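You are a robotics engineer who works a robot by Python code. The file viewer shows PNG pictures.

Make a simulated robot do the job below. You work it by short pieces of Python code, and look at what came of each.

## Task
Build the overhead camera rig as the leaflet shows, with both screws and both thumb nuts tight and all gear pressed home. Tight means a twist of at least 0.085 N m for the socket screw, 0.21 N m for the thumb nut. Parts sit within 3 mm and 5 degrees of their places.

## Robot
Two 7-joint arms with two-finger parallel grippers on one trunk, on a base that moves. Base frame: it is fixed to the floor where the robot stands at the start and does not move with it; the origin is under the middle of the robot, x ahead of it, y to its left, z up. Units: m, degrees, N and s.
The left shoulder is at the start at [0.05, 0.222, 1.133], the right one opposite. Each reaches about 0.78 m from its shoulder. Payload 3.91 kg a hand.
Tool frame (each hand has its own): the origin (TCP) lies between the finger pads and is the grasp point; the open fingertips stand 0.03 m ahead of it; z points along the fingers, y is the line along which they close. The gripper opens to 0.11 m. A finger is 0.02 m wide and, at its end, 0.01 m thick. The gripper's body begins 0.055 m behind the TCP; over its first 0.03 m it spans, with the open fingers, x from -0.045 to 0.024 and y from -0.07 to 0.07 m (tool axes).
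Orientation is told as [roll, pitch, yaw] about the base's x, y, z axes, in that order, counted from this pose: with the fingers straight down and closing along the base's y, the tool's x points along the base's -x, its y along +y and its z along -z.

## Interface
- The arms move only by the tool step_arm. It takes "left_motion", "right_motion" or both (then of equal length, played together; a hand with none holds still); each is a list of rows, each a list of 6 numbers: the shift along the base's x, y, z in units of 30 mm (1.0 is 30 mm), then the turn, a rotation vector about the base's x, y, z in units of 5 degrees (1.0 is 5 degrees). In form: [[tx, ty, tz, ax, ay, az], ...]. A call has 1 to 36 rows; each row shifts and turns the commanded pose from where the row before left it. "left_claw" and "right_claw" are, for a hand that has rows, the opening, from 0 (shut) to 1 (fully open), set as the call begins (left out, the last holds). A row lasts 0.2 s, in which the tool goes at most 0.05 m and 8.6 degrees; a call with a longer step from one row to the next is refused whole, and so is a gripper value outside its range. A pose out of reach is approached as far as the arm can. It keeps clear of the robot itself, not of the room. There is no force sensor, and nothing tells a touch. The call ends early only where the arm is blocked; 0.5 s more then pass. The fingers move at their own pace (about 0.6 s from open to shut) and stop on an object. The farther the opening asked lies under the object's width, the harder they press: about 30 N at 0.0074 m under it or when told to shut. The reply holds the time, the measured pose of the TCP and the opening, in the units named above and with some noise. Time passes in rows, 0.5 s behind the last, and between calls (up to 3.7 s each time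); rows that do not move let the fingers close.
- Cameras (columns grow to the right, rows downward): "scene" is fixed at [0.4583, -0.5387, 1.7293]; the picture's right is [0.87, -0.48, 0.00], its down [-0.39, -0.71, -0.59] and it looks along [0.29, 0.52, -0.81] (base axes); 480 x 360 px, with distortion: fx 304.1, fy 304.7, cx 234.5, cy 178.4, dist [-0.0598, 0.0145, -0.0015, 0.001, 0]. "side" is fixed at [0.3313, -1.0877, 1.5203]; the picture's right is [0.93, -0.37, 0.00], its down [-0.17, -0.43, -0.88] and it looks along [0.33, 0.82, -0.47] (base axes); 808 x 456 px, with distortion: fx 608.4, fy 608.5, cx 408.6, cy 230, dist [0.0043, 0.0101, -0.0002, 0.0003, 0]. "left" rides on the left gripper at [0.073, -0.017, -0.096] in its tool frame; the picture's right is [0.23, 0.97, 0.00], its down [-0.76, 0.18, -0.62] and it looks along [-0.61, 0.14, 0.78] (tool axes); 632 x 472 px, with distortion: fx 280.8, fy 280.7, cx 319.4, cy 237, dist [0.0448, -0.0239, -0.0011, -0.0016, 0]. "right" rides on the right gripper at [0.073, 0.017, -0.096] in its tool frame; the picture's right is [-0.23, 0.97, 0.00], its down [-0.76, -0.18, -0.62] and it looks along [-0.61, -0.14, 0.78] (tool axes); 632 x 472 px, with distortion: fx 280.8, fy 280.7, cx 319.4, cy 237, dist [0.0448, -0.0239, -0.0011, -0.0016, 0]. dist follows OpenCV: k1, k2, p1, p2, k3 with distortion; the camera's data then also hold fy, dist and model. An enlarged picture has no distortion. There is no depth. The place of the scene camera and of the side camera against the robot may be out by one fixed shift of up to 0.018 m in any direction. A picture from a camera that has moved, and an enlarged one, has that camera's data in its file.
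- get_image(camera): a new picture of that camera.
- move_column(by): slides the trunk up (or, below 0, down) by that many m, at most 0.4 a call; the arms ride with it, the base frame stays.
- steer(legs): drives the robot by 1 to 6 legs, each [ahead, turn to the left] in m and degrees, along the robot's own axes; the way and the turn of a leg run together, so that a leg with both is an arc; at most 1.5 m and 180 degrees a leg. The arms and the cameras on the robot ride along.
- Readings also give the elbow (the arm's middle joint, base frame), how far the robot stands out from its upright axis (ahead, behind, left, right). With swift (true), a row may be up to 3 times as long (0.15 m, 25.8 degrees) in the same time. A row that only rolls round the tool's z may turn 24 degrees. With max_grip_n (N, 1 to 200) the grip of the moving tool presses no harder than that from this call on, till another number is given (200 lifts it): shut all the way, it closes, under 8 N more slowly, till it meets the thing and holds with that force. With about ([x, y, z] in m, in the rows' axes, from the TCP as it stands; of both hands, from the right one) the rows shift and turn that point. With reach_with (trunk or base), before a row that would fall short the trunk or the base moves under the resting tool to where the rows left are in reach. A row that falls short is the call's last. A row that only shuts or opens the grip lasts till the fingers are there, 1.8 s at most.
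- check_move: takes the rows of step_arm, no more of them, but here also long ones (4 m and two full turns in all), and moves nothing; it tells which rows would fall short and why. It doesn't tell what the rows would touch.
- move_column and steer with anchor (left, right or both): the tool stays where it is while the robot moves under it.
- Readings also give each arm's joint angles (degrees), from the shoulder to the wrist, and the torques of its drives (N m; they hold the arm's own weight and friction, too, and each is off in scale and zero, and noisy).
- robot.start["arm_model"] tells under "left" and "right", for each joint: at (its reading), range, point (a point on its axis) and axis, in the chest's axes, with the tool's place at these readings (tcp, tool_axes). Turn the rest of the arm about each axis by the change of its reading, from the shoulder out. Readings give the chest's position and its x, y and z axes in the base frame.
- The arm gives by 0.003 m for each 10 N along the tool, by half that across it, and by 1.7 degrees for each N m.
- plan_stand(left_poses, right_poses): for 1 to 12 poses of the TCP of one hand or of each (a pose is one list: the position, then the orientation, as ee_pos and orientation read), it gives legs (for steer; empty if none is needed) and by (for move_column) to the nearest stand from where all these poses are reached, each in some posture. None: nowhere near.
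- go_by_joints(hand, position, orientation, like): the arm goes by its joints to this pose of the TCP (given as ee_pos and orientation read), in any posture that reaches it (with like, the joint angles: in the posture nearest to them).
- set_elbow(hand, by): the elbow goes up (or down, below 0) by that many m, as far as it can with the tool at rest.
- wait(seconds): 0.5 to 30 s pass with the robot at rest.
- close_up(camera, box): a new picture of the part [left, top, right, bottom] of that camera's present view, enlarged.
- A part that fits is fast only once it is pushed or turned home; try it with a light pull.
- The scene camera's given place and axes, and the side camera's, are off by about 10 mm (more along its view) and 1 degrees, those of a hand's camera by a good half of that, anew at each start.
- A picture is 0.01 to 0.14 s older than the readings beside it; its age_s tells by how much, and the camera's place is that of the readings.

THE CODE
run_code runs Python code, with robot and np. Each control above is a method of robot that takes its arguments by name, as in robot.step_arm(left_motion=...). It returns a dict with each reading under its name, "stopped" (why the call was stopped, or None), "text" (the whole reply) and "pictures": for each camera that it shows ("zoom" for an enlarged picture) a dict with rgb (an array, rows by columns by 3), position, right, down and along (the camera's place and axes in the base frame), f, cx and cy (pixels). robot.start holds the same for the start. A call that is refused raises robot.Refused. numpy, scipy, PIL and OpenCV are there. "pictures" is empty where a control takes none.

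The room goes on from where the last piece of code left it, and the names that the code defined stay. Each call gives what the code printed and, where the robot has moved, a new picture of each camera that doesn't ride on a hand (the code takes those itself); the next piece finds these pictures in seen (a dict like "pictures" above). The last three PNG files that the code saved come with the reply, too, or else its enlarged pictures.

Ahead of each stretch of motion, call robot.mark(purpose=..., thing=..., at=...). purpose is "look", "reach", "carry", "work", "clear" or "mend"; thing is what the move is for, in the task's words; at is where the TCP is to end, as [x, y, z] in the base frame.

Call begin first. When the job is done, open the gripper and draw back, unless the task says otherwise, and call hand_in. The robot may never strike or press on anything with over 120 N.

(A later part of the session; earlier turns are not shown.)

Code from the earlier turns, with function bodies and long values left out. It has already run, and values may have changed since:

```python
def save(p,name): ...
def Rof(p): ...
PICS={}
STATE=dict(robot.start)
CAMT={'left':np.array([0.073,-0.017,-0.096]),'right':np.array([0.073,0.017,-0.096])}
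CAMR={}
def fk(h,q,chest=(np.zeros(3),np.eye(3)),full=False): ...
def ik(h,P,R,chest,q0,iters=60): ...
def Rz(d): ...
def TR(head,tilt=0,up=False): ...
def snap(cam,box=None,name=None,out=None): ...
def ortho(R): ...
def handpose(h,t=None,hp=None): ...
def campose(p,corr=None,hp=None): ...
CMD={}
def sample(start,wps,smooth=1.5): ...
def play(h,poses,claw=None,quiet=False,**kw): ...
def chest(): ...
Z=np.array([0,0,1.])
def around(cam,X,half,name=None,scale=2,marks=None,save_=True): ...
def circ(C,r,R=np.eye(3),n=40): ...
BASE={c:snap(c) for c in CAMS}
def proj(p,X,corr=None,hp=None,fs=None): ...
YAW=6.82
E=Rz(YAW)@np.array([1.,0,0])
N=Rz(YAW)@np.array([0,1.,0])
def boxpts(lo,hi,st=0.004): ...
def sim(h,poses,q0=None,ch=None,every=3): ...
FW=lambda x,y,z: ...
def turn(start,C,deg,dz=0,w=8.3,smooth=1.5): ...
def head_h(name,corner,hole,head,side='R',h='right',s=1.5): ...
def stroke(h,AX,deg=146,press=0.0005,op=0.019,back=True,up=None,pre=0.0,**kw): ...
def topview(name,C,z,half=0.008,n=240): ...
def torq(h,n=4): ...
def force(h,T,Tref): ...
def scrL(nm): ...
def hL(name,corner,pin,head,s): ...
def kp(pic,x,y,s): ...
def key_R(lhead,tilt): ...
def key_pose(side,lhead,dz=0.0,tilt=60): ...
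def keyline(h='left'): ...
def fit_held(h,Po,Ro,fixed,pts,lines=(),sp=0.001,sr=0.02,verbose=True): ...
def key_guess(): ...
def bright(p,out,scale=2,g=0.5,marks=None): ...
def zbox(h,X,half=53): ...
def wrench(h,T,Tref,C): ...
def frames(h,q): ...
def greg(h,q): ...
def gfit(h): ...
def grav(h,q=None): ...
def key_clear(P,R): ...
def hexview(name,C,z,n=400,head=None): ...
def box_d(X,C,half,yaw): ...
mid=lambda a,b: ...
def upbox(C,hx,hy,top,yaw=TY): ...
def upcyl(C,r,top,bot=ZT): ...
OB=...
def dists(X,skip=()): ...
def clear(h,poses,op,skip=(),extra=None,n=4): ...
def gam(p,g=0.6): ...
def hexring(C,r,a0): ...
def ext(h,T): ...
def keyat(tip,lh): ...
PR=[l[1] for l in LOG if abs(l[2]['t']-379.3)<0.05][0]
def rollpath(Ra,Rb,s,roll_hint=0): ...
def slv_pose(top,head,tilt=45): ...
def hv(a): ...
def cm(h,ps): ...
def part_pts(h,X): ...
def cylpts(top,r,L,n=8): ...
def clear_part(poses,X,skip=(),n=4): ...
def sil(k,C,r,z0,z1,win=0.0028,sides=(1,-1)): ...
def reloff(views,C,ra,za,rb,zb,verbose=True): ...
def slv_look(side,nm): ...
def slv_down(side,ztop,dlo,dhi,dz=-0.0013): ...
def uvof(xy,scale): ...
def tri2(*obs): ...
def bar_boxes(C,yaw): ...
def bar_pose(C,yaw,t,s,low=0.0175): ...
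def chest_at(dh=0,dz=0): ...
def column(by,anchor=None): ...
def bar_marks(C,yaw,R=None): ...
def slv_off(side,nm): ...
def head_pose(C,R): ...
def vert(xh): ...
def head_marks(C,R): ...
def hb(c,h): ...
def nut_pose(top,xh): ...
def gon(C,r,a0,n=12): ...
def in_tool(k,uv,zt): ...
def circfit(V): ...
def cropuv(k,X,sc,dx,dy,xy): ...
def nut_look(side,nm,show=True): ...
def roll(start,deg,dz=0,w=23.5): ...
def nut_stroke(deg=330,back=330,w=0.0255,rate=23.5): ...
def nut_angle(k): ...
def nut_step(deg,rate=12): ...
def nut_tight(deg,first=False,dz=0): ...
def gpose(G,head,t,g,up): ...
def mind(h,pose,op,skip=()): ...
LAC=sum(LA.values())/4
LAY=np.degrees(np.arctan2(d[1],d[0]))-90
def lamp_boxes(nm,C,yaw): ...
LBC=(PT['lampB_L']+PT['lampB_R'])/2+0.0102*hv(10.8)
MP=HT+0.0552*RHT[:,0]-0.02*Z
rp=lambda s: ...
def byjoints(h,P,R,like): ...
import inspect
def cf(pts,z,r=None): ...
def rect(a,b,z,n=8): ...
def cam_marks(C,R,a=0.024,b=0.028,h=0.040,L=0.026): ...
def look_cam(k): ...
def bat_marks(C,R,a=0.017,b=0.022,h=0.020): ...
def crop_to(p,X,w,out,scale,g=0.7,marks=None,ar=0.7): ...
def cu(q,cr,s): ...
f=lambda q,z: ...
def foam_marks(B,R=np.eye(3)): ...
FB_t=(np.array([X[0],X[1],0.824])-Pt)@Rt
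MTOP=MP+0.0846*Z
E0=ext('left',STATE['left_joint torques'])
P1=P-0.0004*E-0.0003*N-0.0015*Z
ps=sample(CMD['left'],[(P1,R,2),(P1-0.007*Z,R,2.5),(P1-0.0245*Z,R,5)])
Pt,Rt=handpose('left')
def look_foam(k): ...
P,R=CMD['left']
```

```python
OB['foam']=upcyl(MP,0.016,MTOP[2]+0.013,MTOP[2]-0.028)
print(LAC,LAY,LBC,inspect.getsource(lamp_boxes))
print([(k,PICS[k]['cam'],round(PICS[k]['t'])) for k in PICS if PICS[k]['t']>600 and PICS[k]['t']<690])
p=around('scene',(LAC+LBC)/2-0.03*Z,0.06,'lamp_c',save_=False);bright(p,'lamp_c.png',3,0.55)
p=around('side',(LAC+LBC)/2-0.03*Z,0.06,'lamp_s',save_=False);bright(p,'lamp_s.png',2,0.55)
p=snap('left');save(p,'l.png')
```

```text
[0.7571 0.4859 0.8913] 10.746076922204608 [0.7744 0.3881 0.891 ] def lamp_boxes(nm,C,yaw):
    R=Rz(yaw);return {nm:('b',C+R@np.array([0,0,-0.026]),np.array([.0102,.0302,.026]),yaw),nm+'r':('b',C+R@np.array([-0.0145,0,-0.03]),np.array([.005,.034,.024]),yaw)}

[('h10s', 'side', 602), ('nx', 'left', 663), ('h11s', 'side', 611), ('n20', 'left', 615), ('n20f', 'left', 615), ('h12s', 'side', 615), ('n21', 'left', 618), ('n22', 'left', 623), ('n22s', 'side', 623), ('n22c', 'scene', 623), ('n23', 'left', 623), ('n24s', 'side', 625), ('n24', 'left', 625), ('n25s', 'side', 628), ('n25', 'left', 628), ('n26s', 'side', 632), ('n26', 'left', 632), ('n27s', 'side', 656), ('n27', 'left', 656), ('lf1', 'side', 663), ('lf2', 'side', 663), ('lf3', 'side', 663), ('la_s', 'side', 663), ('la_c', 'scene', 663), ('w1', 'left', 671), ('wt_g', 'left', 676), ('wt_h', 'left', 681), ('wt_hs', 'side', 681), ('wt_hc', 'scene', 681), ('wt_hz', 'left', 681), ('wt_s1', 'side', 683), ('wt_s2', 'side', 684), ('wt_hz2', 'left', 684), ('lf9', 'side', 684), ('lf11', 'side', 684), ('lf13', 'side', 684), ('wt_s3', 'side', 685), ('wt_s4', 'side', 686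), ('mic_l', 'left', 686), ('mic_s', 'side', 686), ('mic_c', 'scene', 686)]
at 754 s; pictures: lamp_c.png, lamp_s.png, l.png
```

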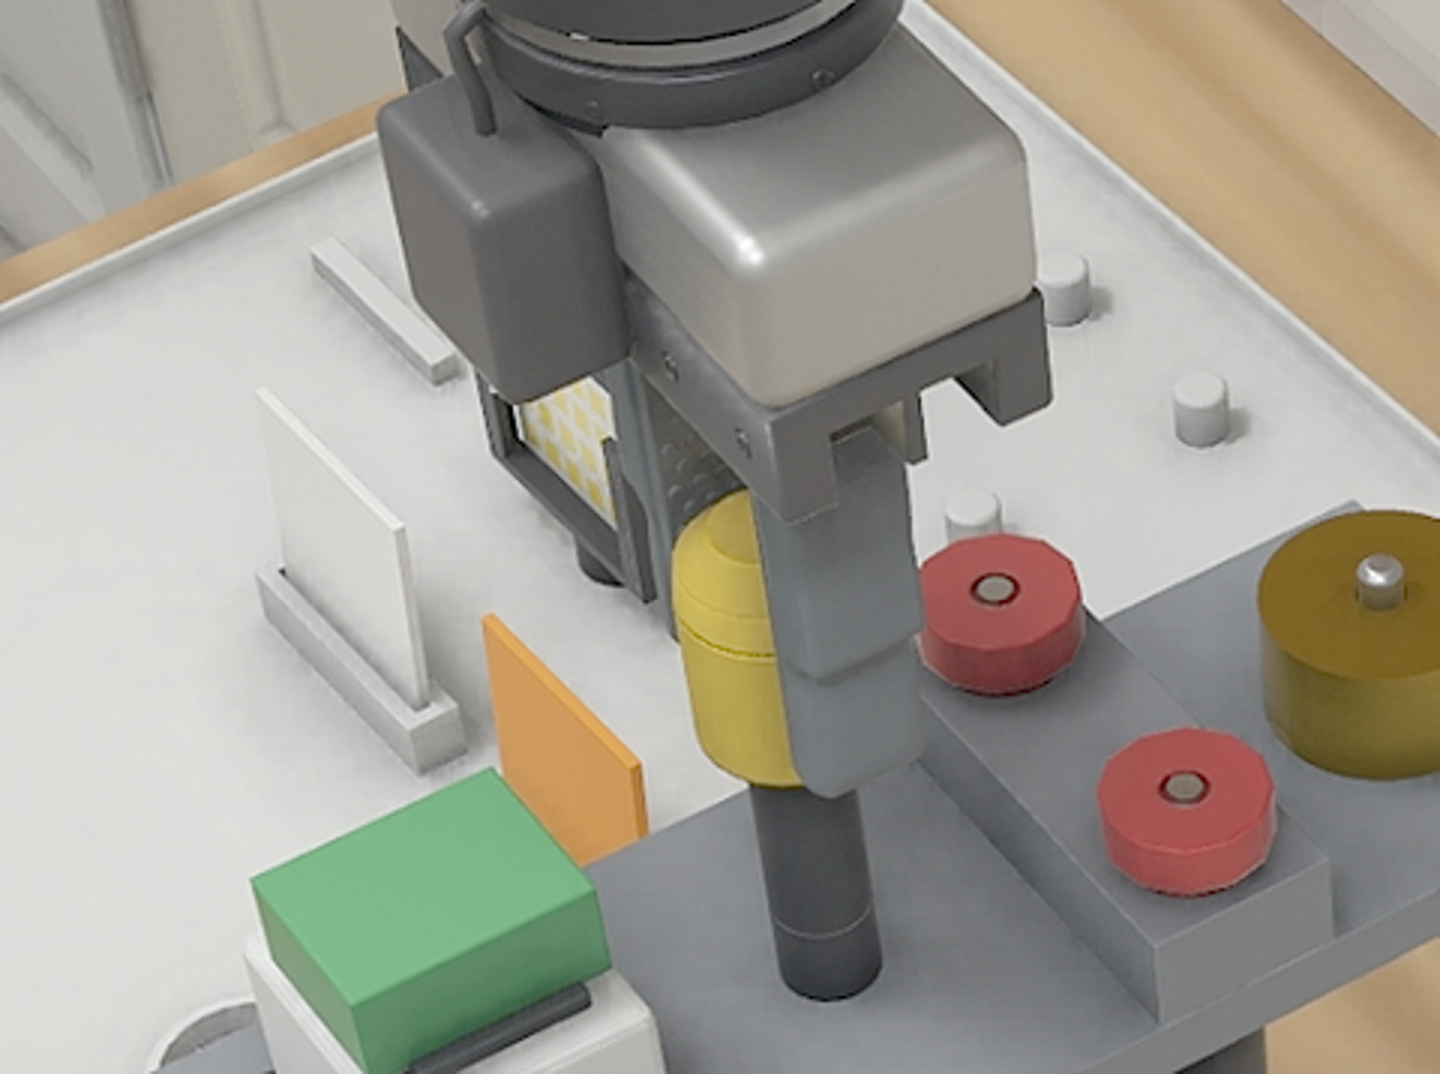

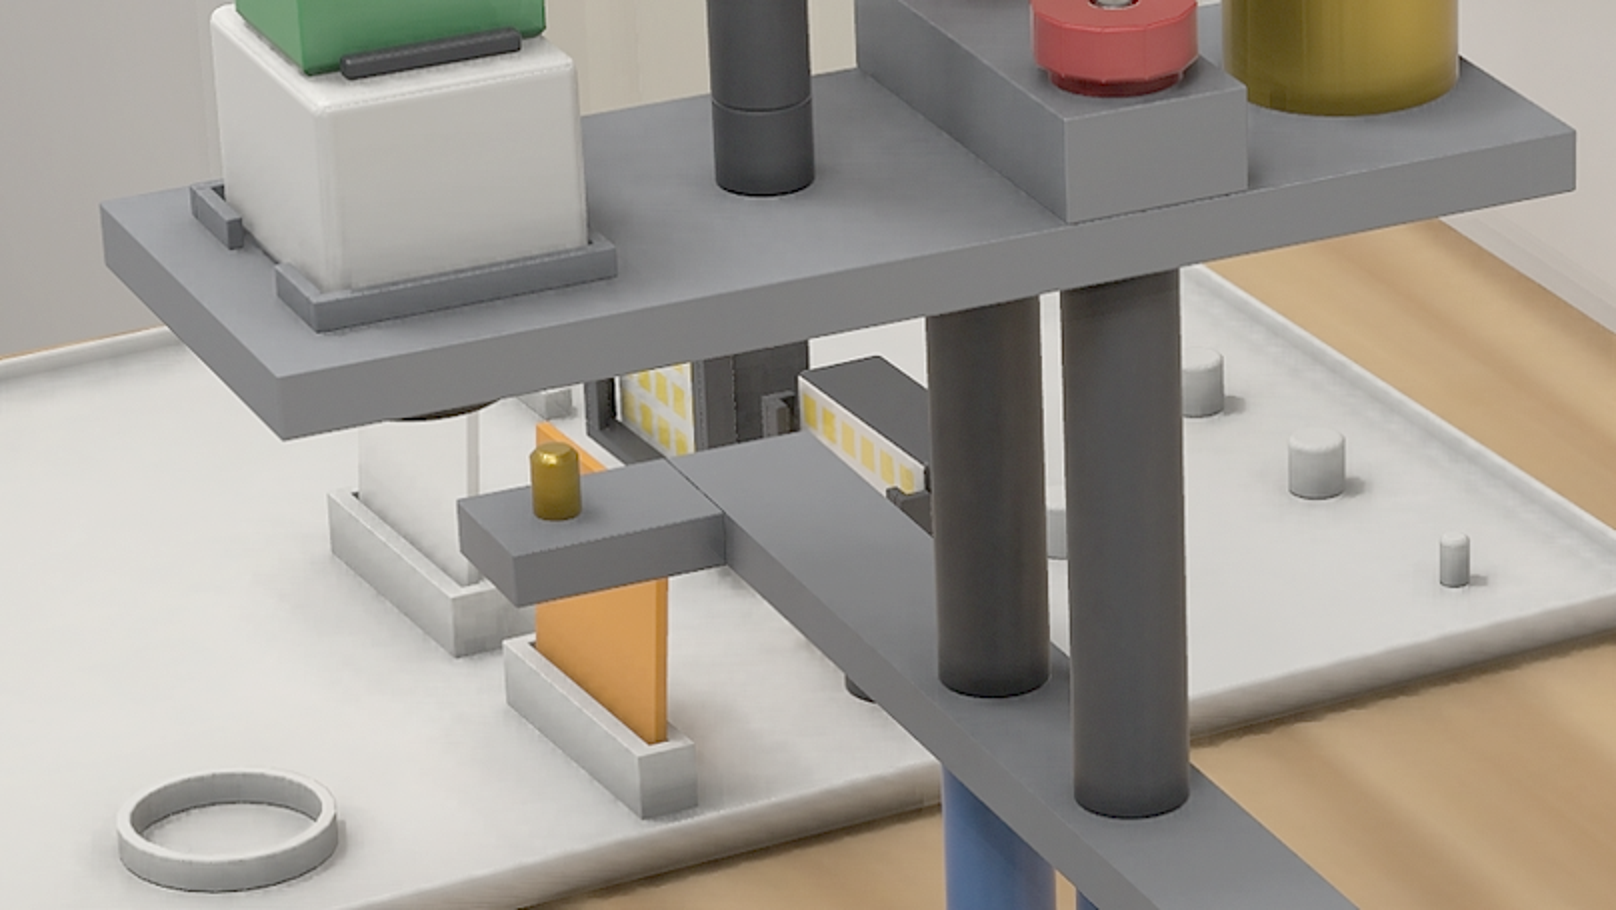

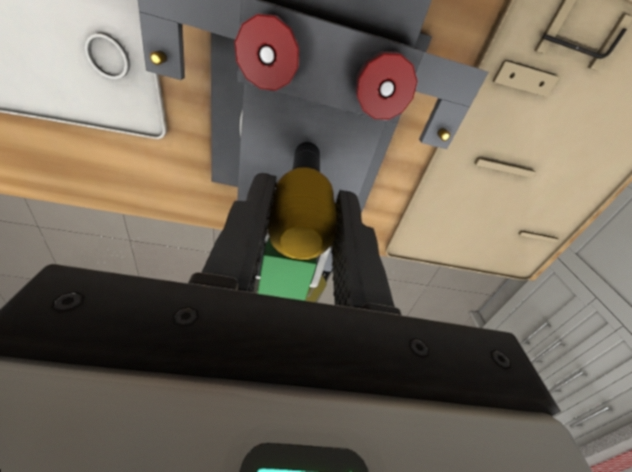

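```python
def lamp_marks0(C,yaw):
    R=Rz(yaw);m=[rect(0.010,0.030,0),rect(0.010,0.030,-0.05),circ([0,0,-0.067],0.009)]
    return [x@R.T+C for x in m]
cands=[]
for k,p in PICS.items():
    try:
        if p['cam'] in('side','scene','left'):
            H,W=p['rgb'].shape[:2];pos,Rc=campose(p)
            for nm,C in(('A',LAC),('B',LBC)):
                if (C-pos)@Rc[:,2]>0.05:
                    u=proj(p,np.array([C,C-0.06*Z]))
                    if (u>20).all() and (u[:,0]<W-20).all() and (u[:,1]<H-20).all(): cands.append((round(p['f']/np.linalg.norm(C-pos)/1000,2),k,nm,p['cam'],round(p['t'])))
    except Exception as e: pass
print(sorted(cands,reverse=True)[:60])
PL=FW(-0.046,0.144);PR=FW(-0.046,-0.144);print(PL,PR,OB['pinN'],OB['pinF'])
BASE['left']=snap('left')
for nm,X in(('pinL_l',OB['pinF'][1]),('pinR_l',OB['pinN'][1])):
    around('left',np.r_[X[:2],0.945],0.04,nm,save_=False)
```

```text
[(np.float64(3.72), 'b1l', 'A', 'left', 448), (np.float64(2.27), 'si_t1', 'B', 'side', 0), (np.float64(2.19), 'si32', 'B', 'side', 217), (np.float64(2.19), 's1', 'B', 'side', 442), (np.float64(2.19), 'r7s', 'B', 'side', 496), (np.float64(2.19), 'r6s', 'B', 'side', 494), (np.float64(2.19), 'mic_s4', 'B', 'side', 693), (np.float64(2.19), 'mic_s', 'B', 'side', 686), (np.float64(2.19), 'lamp_s', 'B', 'side', 754), (np.float64(2.19), 'la_s', 'B', 'side', 663), (np.float64(2.19), 'h5s', 'B', 'side', 532), (np.float64(2.19), 'h2s', 'B', 'side', 520), (np.float64(2.19), 'h1s', 'B', 'side', 494), (np.float64(2.19), 'cam_s', 'B', 'side', 701), (np.float64(2.19), 'c6s', 'B', 'side', 523), (np.float64(2.19), 'c3s', 'B', 'side', 510), (np.float64(2.19), 'bat_s', 'B', 'side', 723), (np.float64(2.17), 'si_t1', 'A', 'side', 0), (np.float64(2.16), 'si_t2', 'B', 'side', 0), (np.float64(2.09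), 's1', 'A', 'side', 442), (np.float64(2.09), 'mic_s4', 'A', 'side', 693), (np.float64(2.09), 'mic_s', 'A', 'side', 686), (np.float64(2.09), 'lamp_s', 'A', 'side', 754), (np.float64(2.09), 'la_s', 'A', 'side', 663), (np.float64(2.09), 'h5s', 'A', 'side', 532), (np.float64(2.09), 'h2s', 'A', 'side', 520), (np.float64(2.09), 'h1s', 'A', 'side', 494), (np.float64(2.09), 'foam_s', 'A', 'side', 739), (np.float64(2.09), 'cam_s9', 'A', 'side', 728), (np.float64(2.09), 'cam_s8', 'A', 'side', 722), (np.float64(2.09), 'cam_s7', 'A', 'side', 721), (np.float64(2.09), 'cam_s6', 'A', 'side', 720), (np.float64(2.09), 'cam_s5', 'A', 'side', 718), (np.float64(2.09), 'cam_s4', 'A', 'side', 717), (np.float64(2.09), 'cam_s3', 'A', 'side', 716), (np.float64(2.09), 'cam_s12', 'A', 'side', 743), (np.float64(2.09), 'cam_s11', 'A', 'side', 738), (np.float64(2.09), 'cam_s10', 'A', 'side', 738), (np.float64(2.09), 'cam_hs2', 'A', 'side', 714), (np.float64(2.09), 'c6s', 'A', 'side', 523), (np.float64(2.09), 'c3s', 'A', 'side', 510), (np.float64(2.09), 'bat_s', 'A', 'side', 723), (np.float64(2.09), 'b2s', 'A', 'side', 451), (np.float64(2.06), 'si_t2', 'A', 'side', 0), (np.float64(1.98), 'b2', 'A', 'left', 451), (np.float64(1.57), 'b1', 'A', 'left', 448), (np.float64(1.49), 'mic_p', 'B', 'left', 691), (np.float64(1.49), 'bat_p', 'B', 'left', 728), (np.float64(1.4), 'wt_hc', 'B', 'scene', 681), (np.float64(1.4), 'n5c', 'B', 'scene', 557), (np.float64(1.4), 'n22c', 'B', 'scene', 623), (np.float64(1.4), 'mic_hc', 'B', 'scene', 697), (np.float64(1.4), 'mic_c', 'B', 'scene', 686), (np.float64(1.4), 'foam_hc', 'B', 'scene', 750), (np.float64(1.4), 'cam_hc', 'B', 'scene', 712), (np.float64(1.4), 'cam_c', 'B', 'scene', 701), (np.float64(1.4), 'c5c', 'B', 'scene', 520), (np.float64(1.4), 'c2c', 'B', 'scene',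 507), (np.float64(1.4), 'bat_hc', 'B', 'scene', 735), (np.float64(1.4), 'bat_c', 'B', 'scene', 723)]
Traceback (most recent call last):
  File "code259", line 15, in <module>
    PL=FW(-0.046,0.144);PR=FW(-0.046,-0.144);print(PL,PR,OB['pinN'],OB['pinF'])
TypeError: <lambda>() missing 1 required positional argument: 'z'
at 754 s; pictures: none, as the robot has not moved
```

```python
print(OB['pinN'],OB['pinF'],FW(-0.046,0.144,0),FW(-0.046,-0.144,0))
BASE['left']=snap('left')
for nm,X in(('pinL_l',FW(-0.046,0.144,0)),('pinR_l',FW(-0.046,-0.144,0))):
    around('left',np.r_[X[:2],0.945],0.04,nm,save_=False)
bright(PICS['b1l'],'a.png',2,0.5)
crop_to(PICS['si_t1'],(LAC+LBC)/2-0.03*Z,150,'b.png',5,0.5)
crop_to(PICS['mic_h'],(LAC+LBC)/2-0.03*Z+np.array([-0.03,-0.02,0]),75,'c.png',8,0.5,ar=0.9)
```

```text
('b', array([0.66  , 0.2517, 0.9459]), array([0.005 , 0.005 , 0.0075]), -83.18) ('b', array([ 0.6942, -0.0342,  0.9459]), array([0.005 , 0.005 , 0.0075]), -83.18) [0.66   0.2517 0.8314] [ 0.6942 -0.0342  0.8314]
b.png (573, 69, 873, 279)
c.png (-14, 27, 135, 162)
at 754 s; pictures: a.png, b.png, c.png
```

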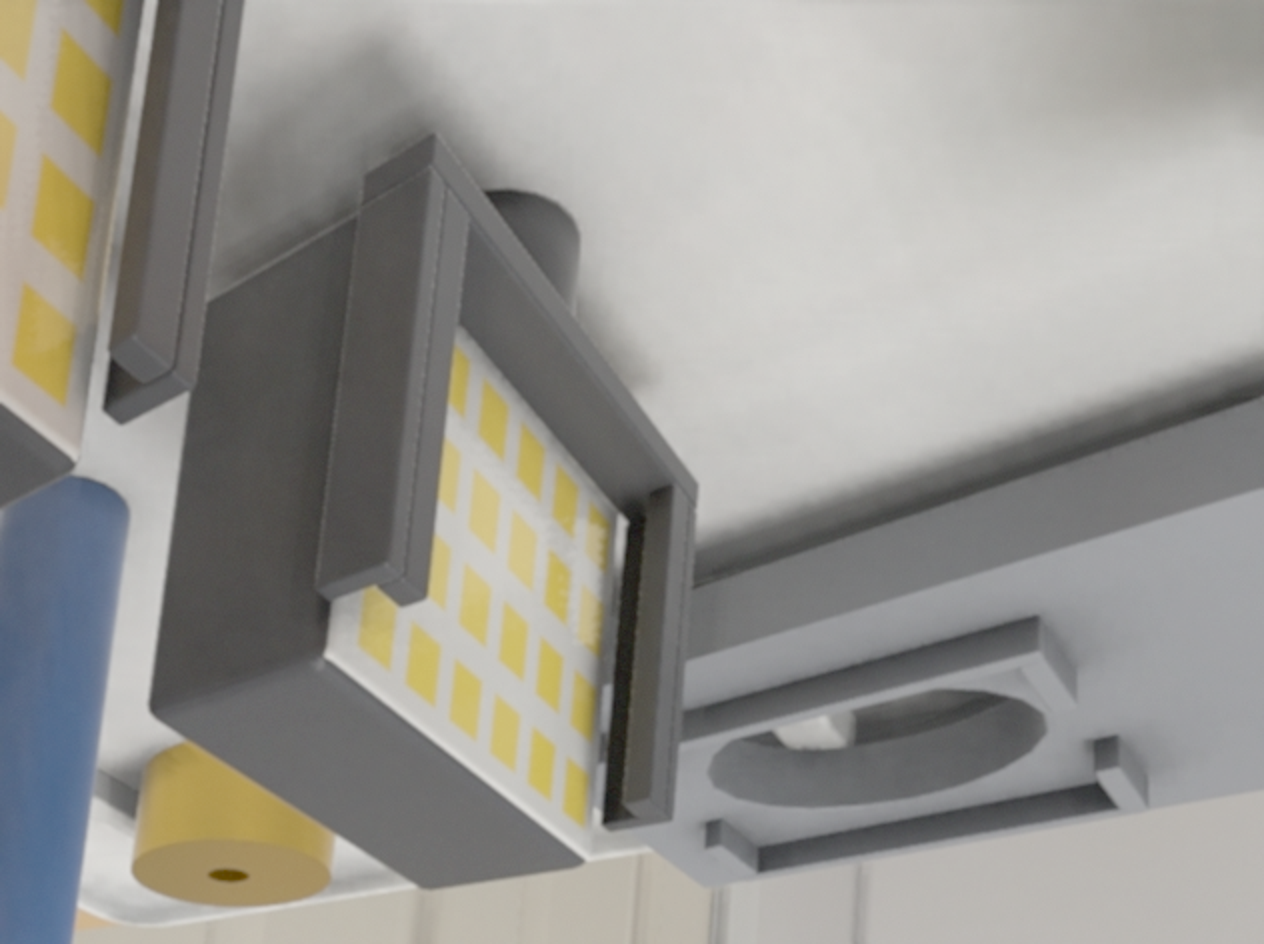

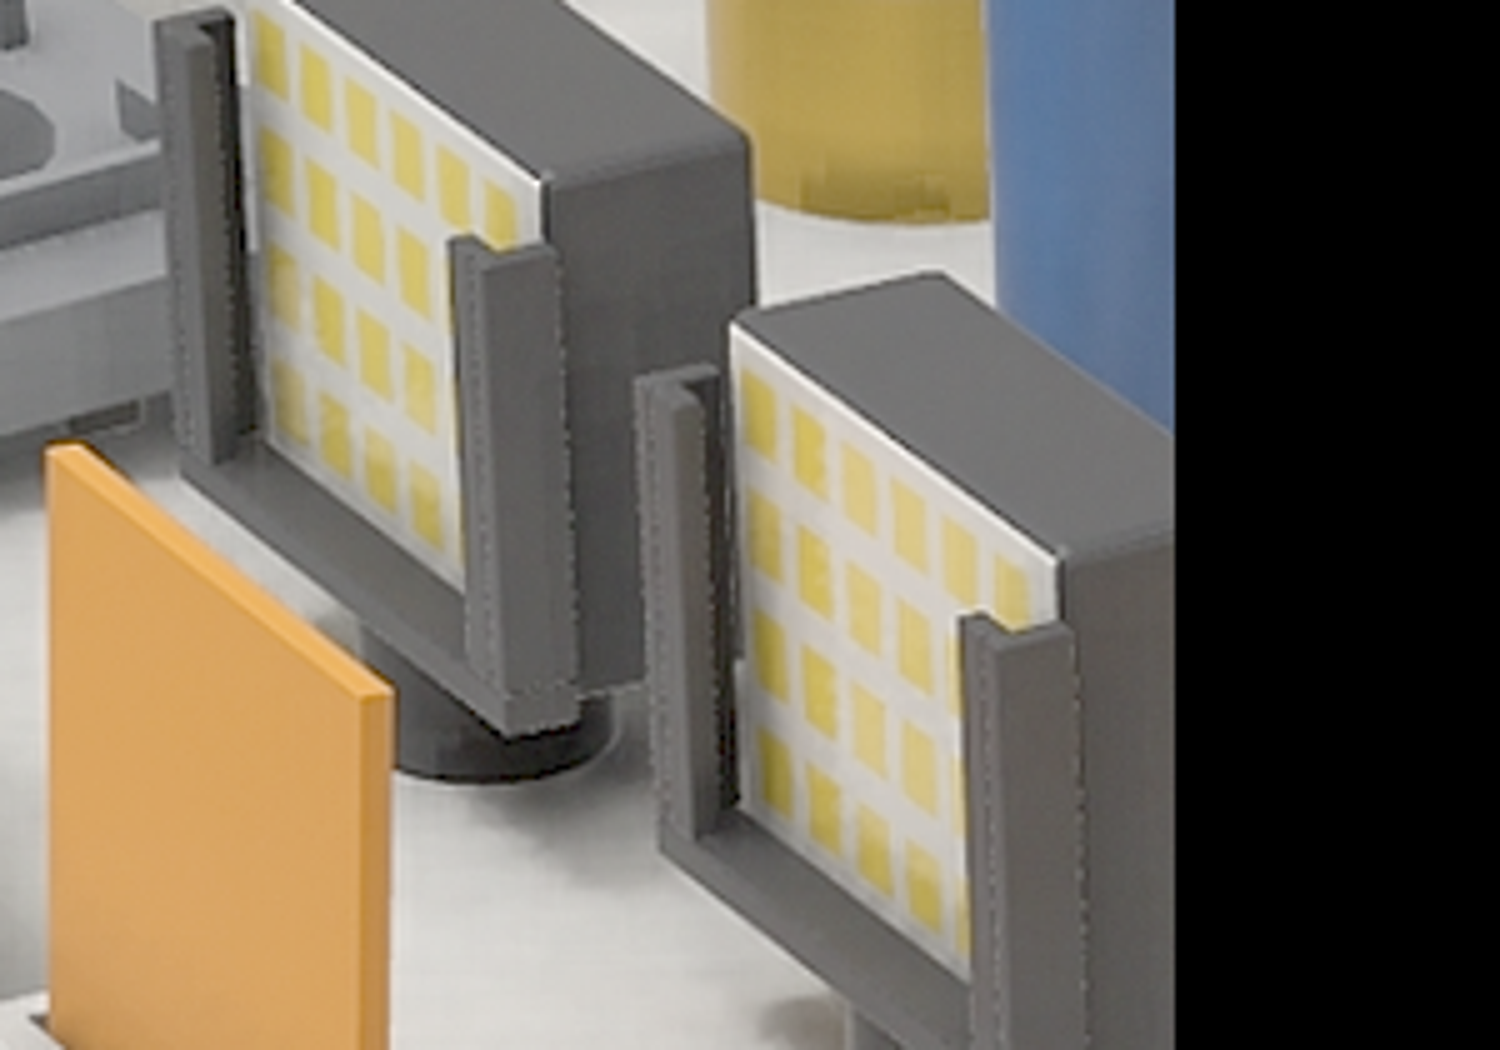

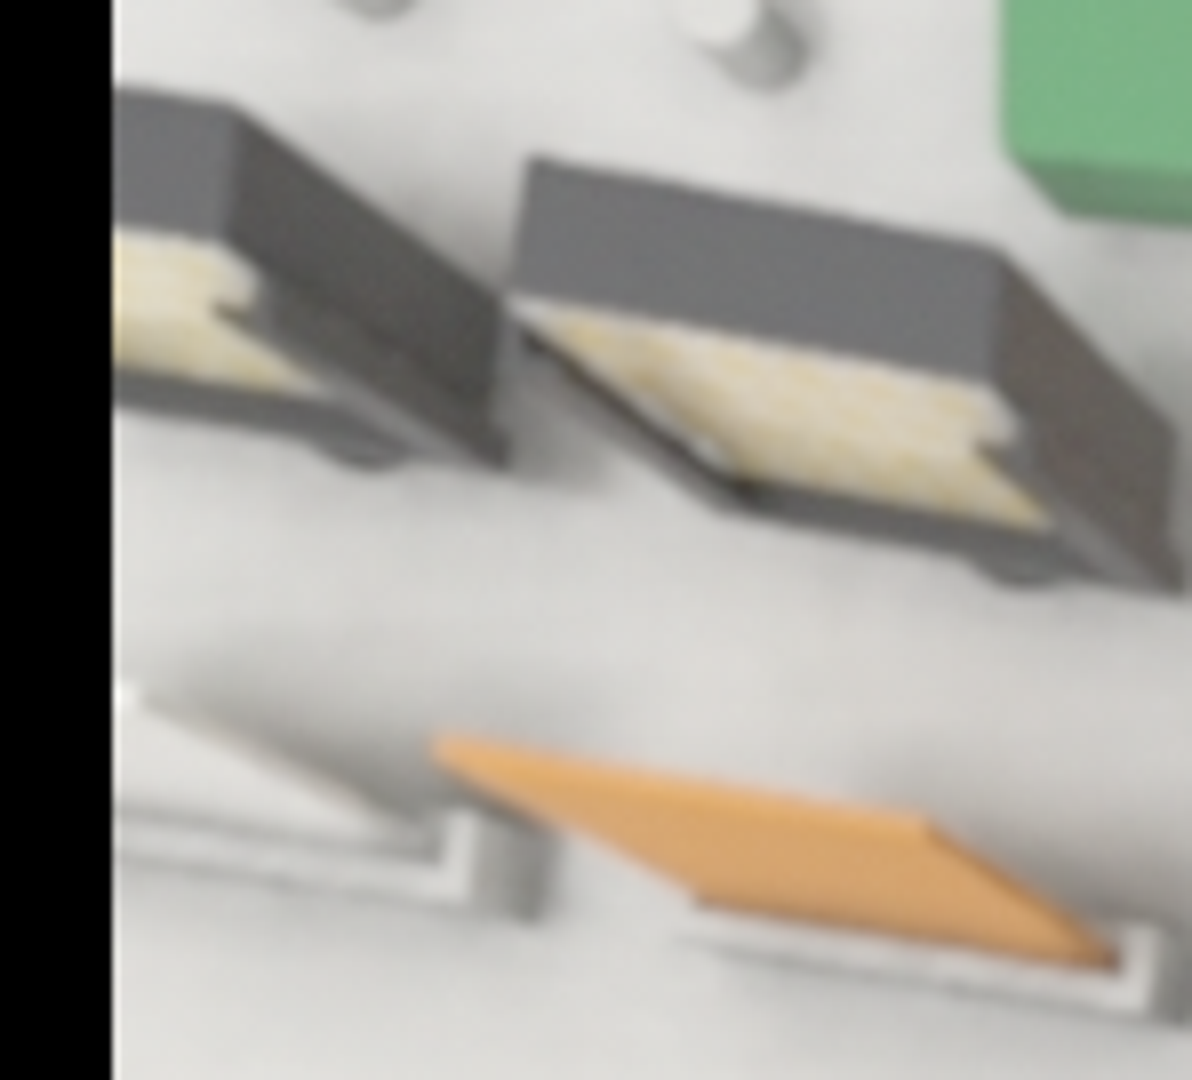

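```python
def armclear(h,poses,q0=None,r=0.05):
    q=np.array(STATE[h+'_joint angles'] if q0 is None else q0,float);ch=chest();best=(9,None,None)
    for i,(P,R) in enumerate(poses):
        q,e=ik(h,P,R,ch,q);pts=fk(h,q,ch,True)[2]
        S=np.vstack([np.linspace(pts[1],pts[3],15),np.linspace(pts[3],pts[5],15)])
        for k,d in dists(S,()).items():
            if d-r<best[0]: best=(d-r,k,i)
    print('arm clear %.1f %s@%d'%(best[0]*1000,best[1],best[2]));return q
PL=np.r_[FW(-0.046,0.144,0)[:2],0.9384];PR=np.r_[FW(-0.046,-0.144,0)[:2],0.9384]
P,R=CMD['left']
Rg=TR(10.8-90,0,True);Pg=LBC+0.006*Z
A=[(P+0.05*Z,R,20),(np.array([0.69,0.20,1.20]),TR(-15,0,True),38),(np.array([0.75,0.33,1.10]),TR(-55,0,True),42),(Pg+np.array([0,-0.003,0.09]),Rg,42),(Pg+0.05*Z,Rg,30),(Pg,Rg,15)]
ps=sample(CMD['left'],A);q=sim('left',ps,every=5);clear('left',ps[3:],0.044,n=6);armclear('left',ps);cm('left',ps)
Rh=TR(YAW-90,0,True);Ph=PR+(0.067+0.006+0.02)*Z
Bm=[(Pg+0.025*Z,Rg,12),(Pg+np.array([-0.01,-0.005,0.11]),Rg,35),(np.array([0.66,0.28,1.14]),Rh,42),(np.array([0.60,0.17,1.215]),Rh,42),(np.array([0.61,0.03,1.215]),Rh,42),(Ph+np.array([-0.015,0,0.10]),Rh,40),(Ph+0.02*Z,Rh,35),(Ph,Rh,8),(Ph-0.02*Z,Rh,8)]
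ps2=sample((Pg,Rg),Bm);sim('left',ps2,q0=q,every=3);armclear('left',ps2,q);cm('left',ps+ps2)
def lamp_pts(): return np.vstack([boxpts((-.02,-.034,-.052),(.0102,.034,0),0.005),cylpts(np.array([0,0,-0.05]),0.009,0.017)])
LP=lamp_pts();ex=(LP@Rz(10.8).T+LBC-Pg)@Rg
clear('left',ps2[3:-5],0.021,skip=('lampB','lampBr'),extra=ex,n=6)
```

```text
0 [ 14. 128.  -7.  98. -52.  94.  56.] err 0.0 elb [0.47 0.31 1.32] wr [0.67 0.11 1.35]
5 [ 24. 124. -10.  86. -59. 107.  26.] err 0.0 elb [0.46 0.34 1.29] wr [0.69 0.19 1.39]
10 [ 44. 114. -36.  74. -76. 105. -31.] err 0.0 elb [0.47 0.37 1.23] wr [0.74 0.31 1.31]
15 [ 54. 107. -69.  60. -74.  84. -78.] err 0.0 elb [0.49 0.37 1.19] wr [0.77 0.39 1.16]
20 [ 55. 104. -82.  59. -68.  72. -80.] err 0.0 elb [0.5  0.37 1.17] wr [0.77 0.39 1.09]
clear: lampBr 2.5@15, lampB 11.8@15, foam 14.5@1, mic 28.5@1, orange 33.7@17, table 43.5@17
arm clear 140.9 foam@0
check (x1): every row is in reach
0 [ 55. 104. -82.  59. -69.  72. -80.] err 0.0 elb [0.5  0.37 1.17] wr [0.77 0.39 1.09]
3 [ 55. 108. -72.  62. -73.  81. -78.] err 0.0 elb [0.48 0.37 1.19] wr [0.77 0.39 1.15]
6 [ 55. 118. -58.  77. -75.  93. -69.] err 0.0 elb [0.45 0.39 1.22] wr [0.73 0.35 1.24]
9 [ 54. 125. -43.  94. -68. 104. -56.] err 0.0 elb [0.41 0.4  1.24] wr [0.67 0.29 1.32]
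12 [ 44. 126. -20. 103. -57. 111. -37.] err 0.0 elb [0.42 0.38 1.27] wr [0.62 0.2  1.39]
15 [ 17. 129.   5. 102. -47. 103. -23.] err 0.0 elb [0.45 0.32 1.33] wr [0.61 0.09 1.4 ]
18 [ -7. 135.  15.  95. -45.  90. -22.] err 0.0 elb [0.49 0.24 1.35] wr [ 0.64 -0.    1.36]
21 [-22. 135.  15.  92. -49.  77. -23.] err 0.0 elb [0.53 0.2  1.33] wr [ 0.69 -0.03  1.28]
24 [-28. 133.  14.  95. -52.  70. -23.] err 0.0 elb [0.55 0.2  1.31] wr [ 0.69 -0.03  1.23]
27 [-30. 133.  13.  96. -53.  67. -22.] err 0.0 elb [0.55 0.19 1.31] wr [ 0.69 -0.03  1.2 ]
28 [-30. 133.  13.  96. -53.  66. -22.] err 0.0 elb [0.55 0.19 1.31] wr [ 0.69 -0.03  1.2 ]
arm clear 44.6 foam@28
check (x2): every row is in reach
clear: pinF 17.9@20, bat 22.6@12, earF 32.7@20, lampAr 35.8@0, foam 36.3@11, lampA 37.4@0
at 754 s; pictures: scene, side
```

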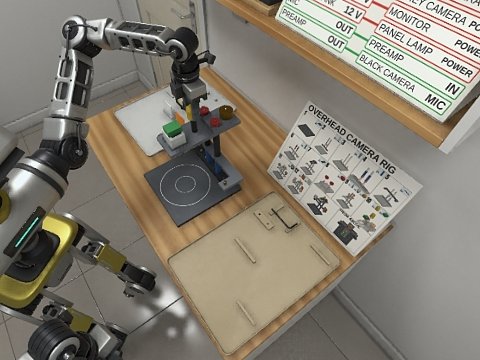

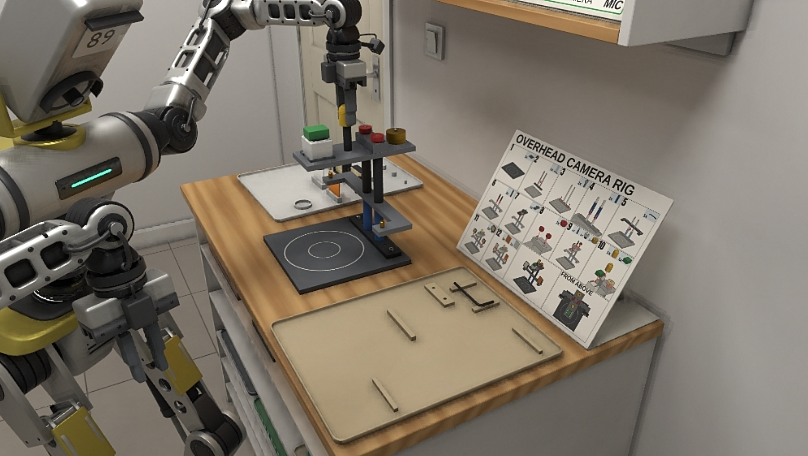

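```python
P,R=CMD['left'];P0=P-0.002*Z
A=[(P0+0.055*Z,R,20),(np.array([0.69,0.20,1.205]),TR(-15,0,True),38),(np.array([0.75,0.33,1.10]),TR(-55,0,True),42),(Pg+np.array([0,-0.003,0.09]),Rg,42),(Pg+0.048*Z,Rg,30)]
ps=sample((P0,R),A);ps+=ps[-1:]
clear('left',ps[:6],0.044)
robot.mark(purpose="clear", thing="foam", at=[float(x) for x in P0+0.055*Z])
play('left',[(P0,R)],0.044,max_grip_n=200)
robot.mark(purpose="reach", thing="lamp", at=[float(x) for x in Pg])
play('left',ps)
def lamp_marks(C,R,H=0.050):
    m=[rect(0.010,0.030,0),rect(0.010,0.030,-H),circ([0,0,-0.067],0.009)]
    for s in(1,-1):
        m.append(np.array([(-.010,s*.034,-.008),(-.0195,s*.034,-.008),(-.0195,s*.027,-.008),(-.017,s*.027,-.008),(-.017,s*.0315,-.008),(-.010,s*.0315,-.008),(-.010,s*.034,-.008)]))
    return [x@R.T+C for x in m]
BASE['left']=snap('left',name='lB_p',out='lB_p.png')
p=around('left',LBC-0.015*Z,0.06,'lB_l',save_=False);bright(p,'lB_l.png',2,0.5,lamp_marks(LBC,Rz(10.8)))
look_foam('foam_s5')
```

```text
clear: foam 5.7@0, mic 12.8@0, bat 39.0@0, camera 44.5@0
t754.8 n1 left [0.6697, 0.1059, 1.1521] res [ 1.4 -1.5 -1.2] [-0.1  -0.01  0.08] op 43.7 q [14, 128, -8, 99, -53, 92, 56] tq [3.83, 8.76, 4.34, -2.87, -0.01, 0.03, -0.01] elb [0.47 0.32 1.32] cz 1.1379
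t758.8 n19 left [0.7755, 0.3856, 0.9418] res [ 1.1 -2.5 -3.2] [-0.28 -0.15 -0.2 ] op 43.7 q [45, 108, -70, 60, -67, 76, -80] tq [0.96, 10.2, 4.09, -1.91, -0.04, -0.05, 0.05] elb [0.5  0.37 1.19] cz 1.139
foam_s5.png (294, 150, 514, 392)
at 759 s; pictures: scene, side, lB_p.png, lB_l.png, foam_s5.png
```

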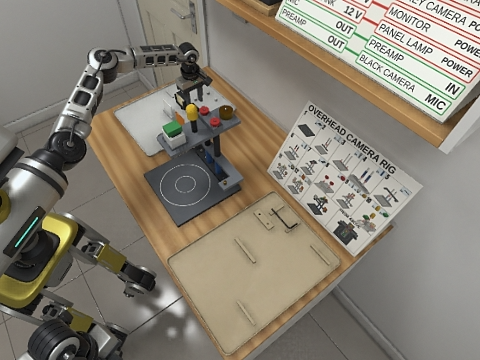

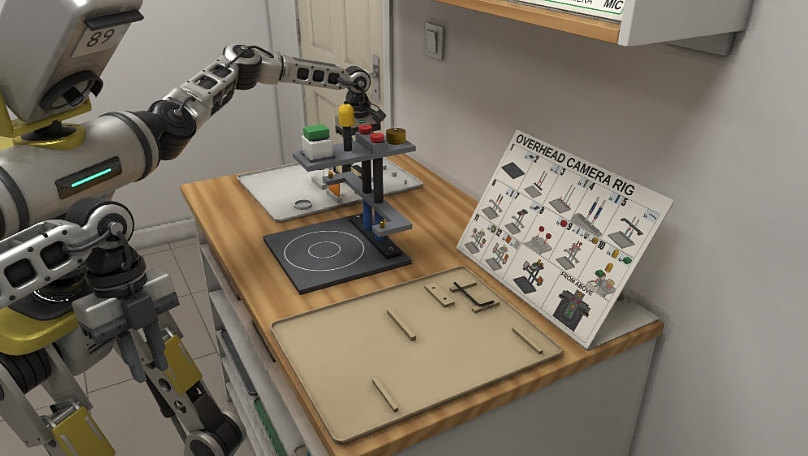

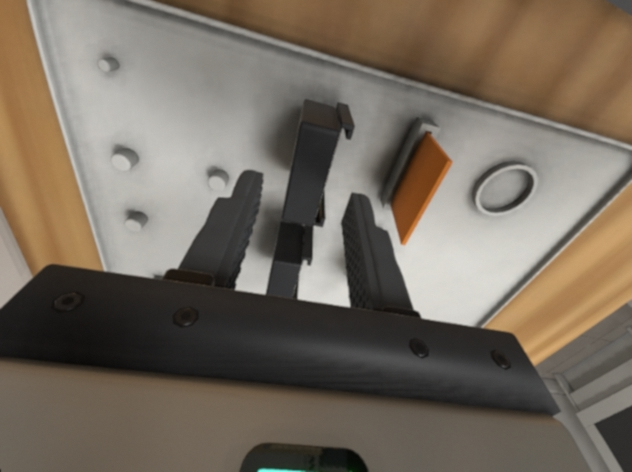

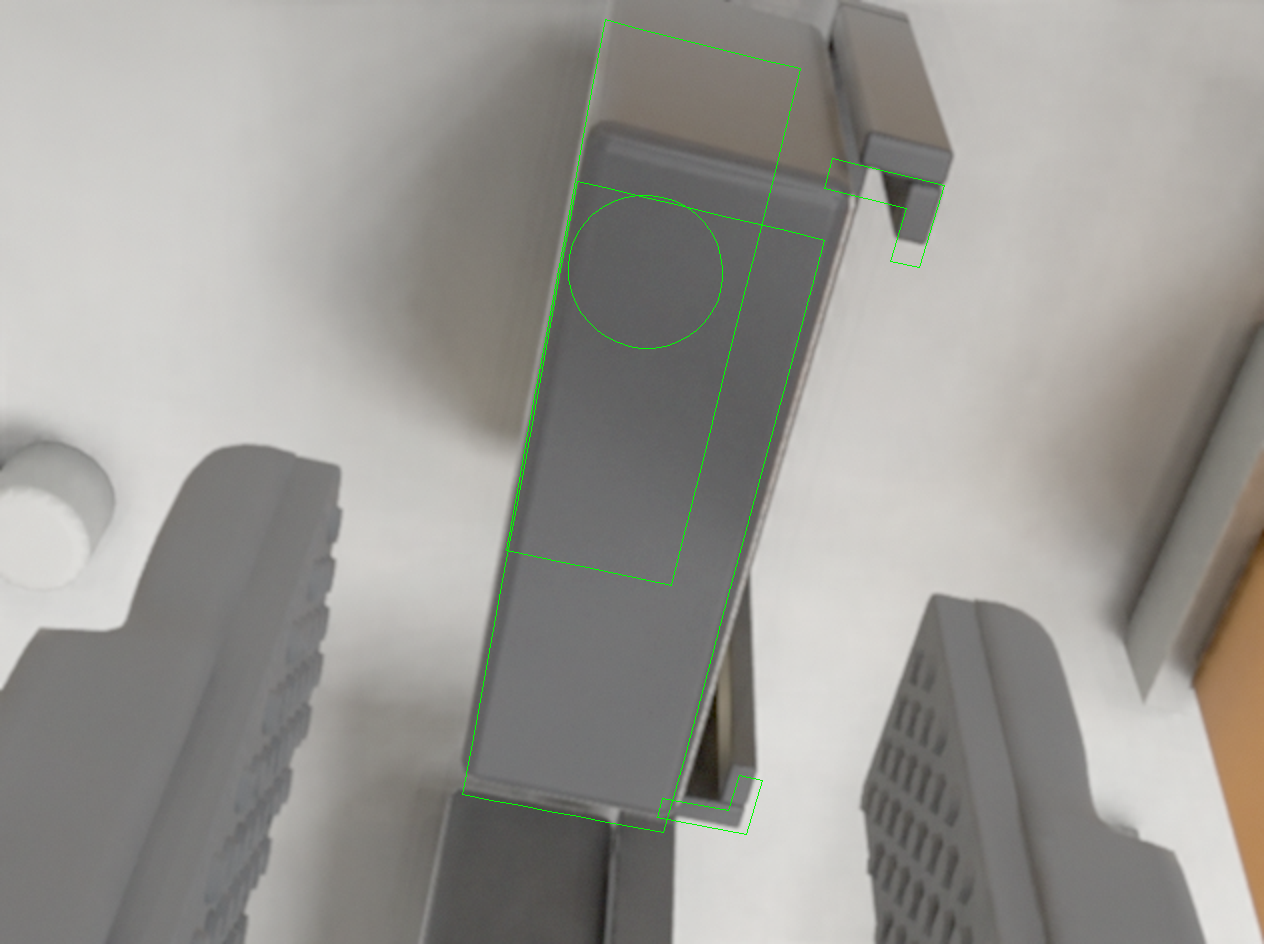

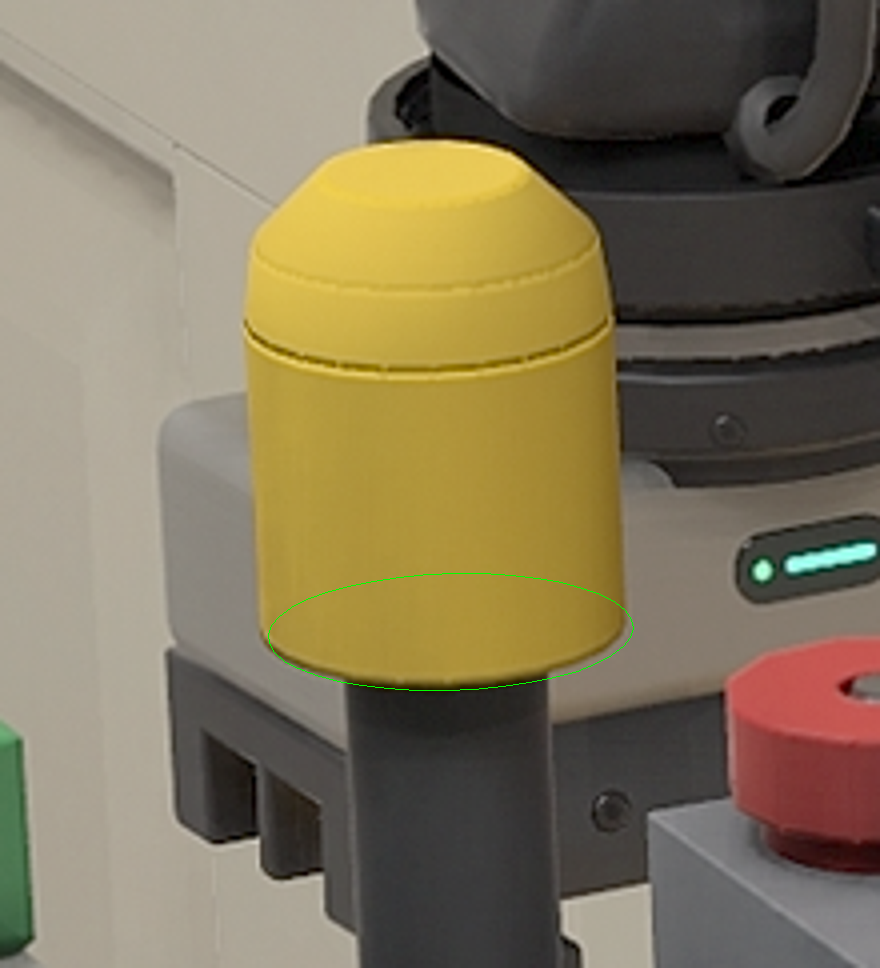

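```python
def hp_from(p):
    "hand pose from the camera data of a picture"
    h=p['cam'];Rc=ortho(Rof(p).T);return Rc,np.array(p['position'])
p=snap('left',name='lB_p2');Rc,pos=hp_from(p);Rh_=Rc@CAMR['left'].T;print(pos-Rh_@CAMT['left'],STATE['left_ee_pos'],CMD['left'][0])
BASE['left']=p
p=around('left',LBC-0.01*Z,0.075,'lB_l',save_=False);bright(p,'lB_l.png',2,0.5)
p=around('left',[0.70,0.375,0.865],0.07,'of_l1',save_=False);bright(p,'of_l1.png',2,0.6)
p=around('side',LBC-0.02*Z,0.04,'lB_s',save_=False);crs=crop_to(p,LBC-0.02*Z,110,'lB_s.png',5,0.5,ar=0.9)
```

```text
[0.7747 0.3872 0.9436] [0.7755, 0.3856, 0.9418] [0.7744 0.3881 0.945 ]
lB_s.png (293, 126, 513, 324)
at 759 s; pictures: lB_l.png, of_l1.png, lB_s.png
```

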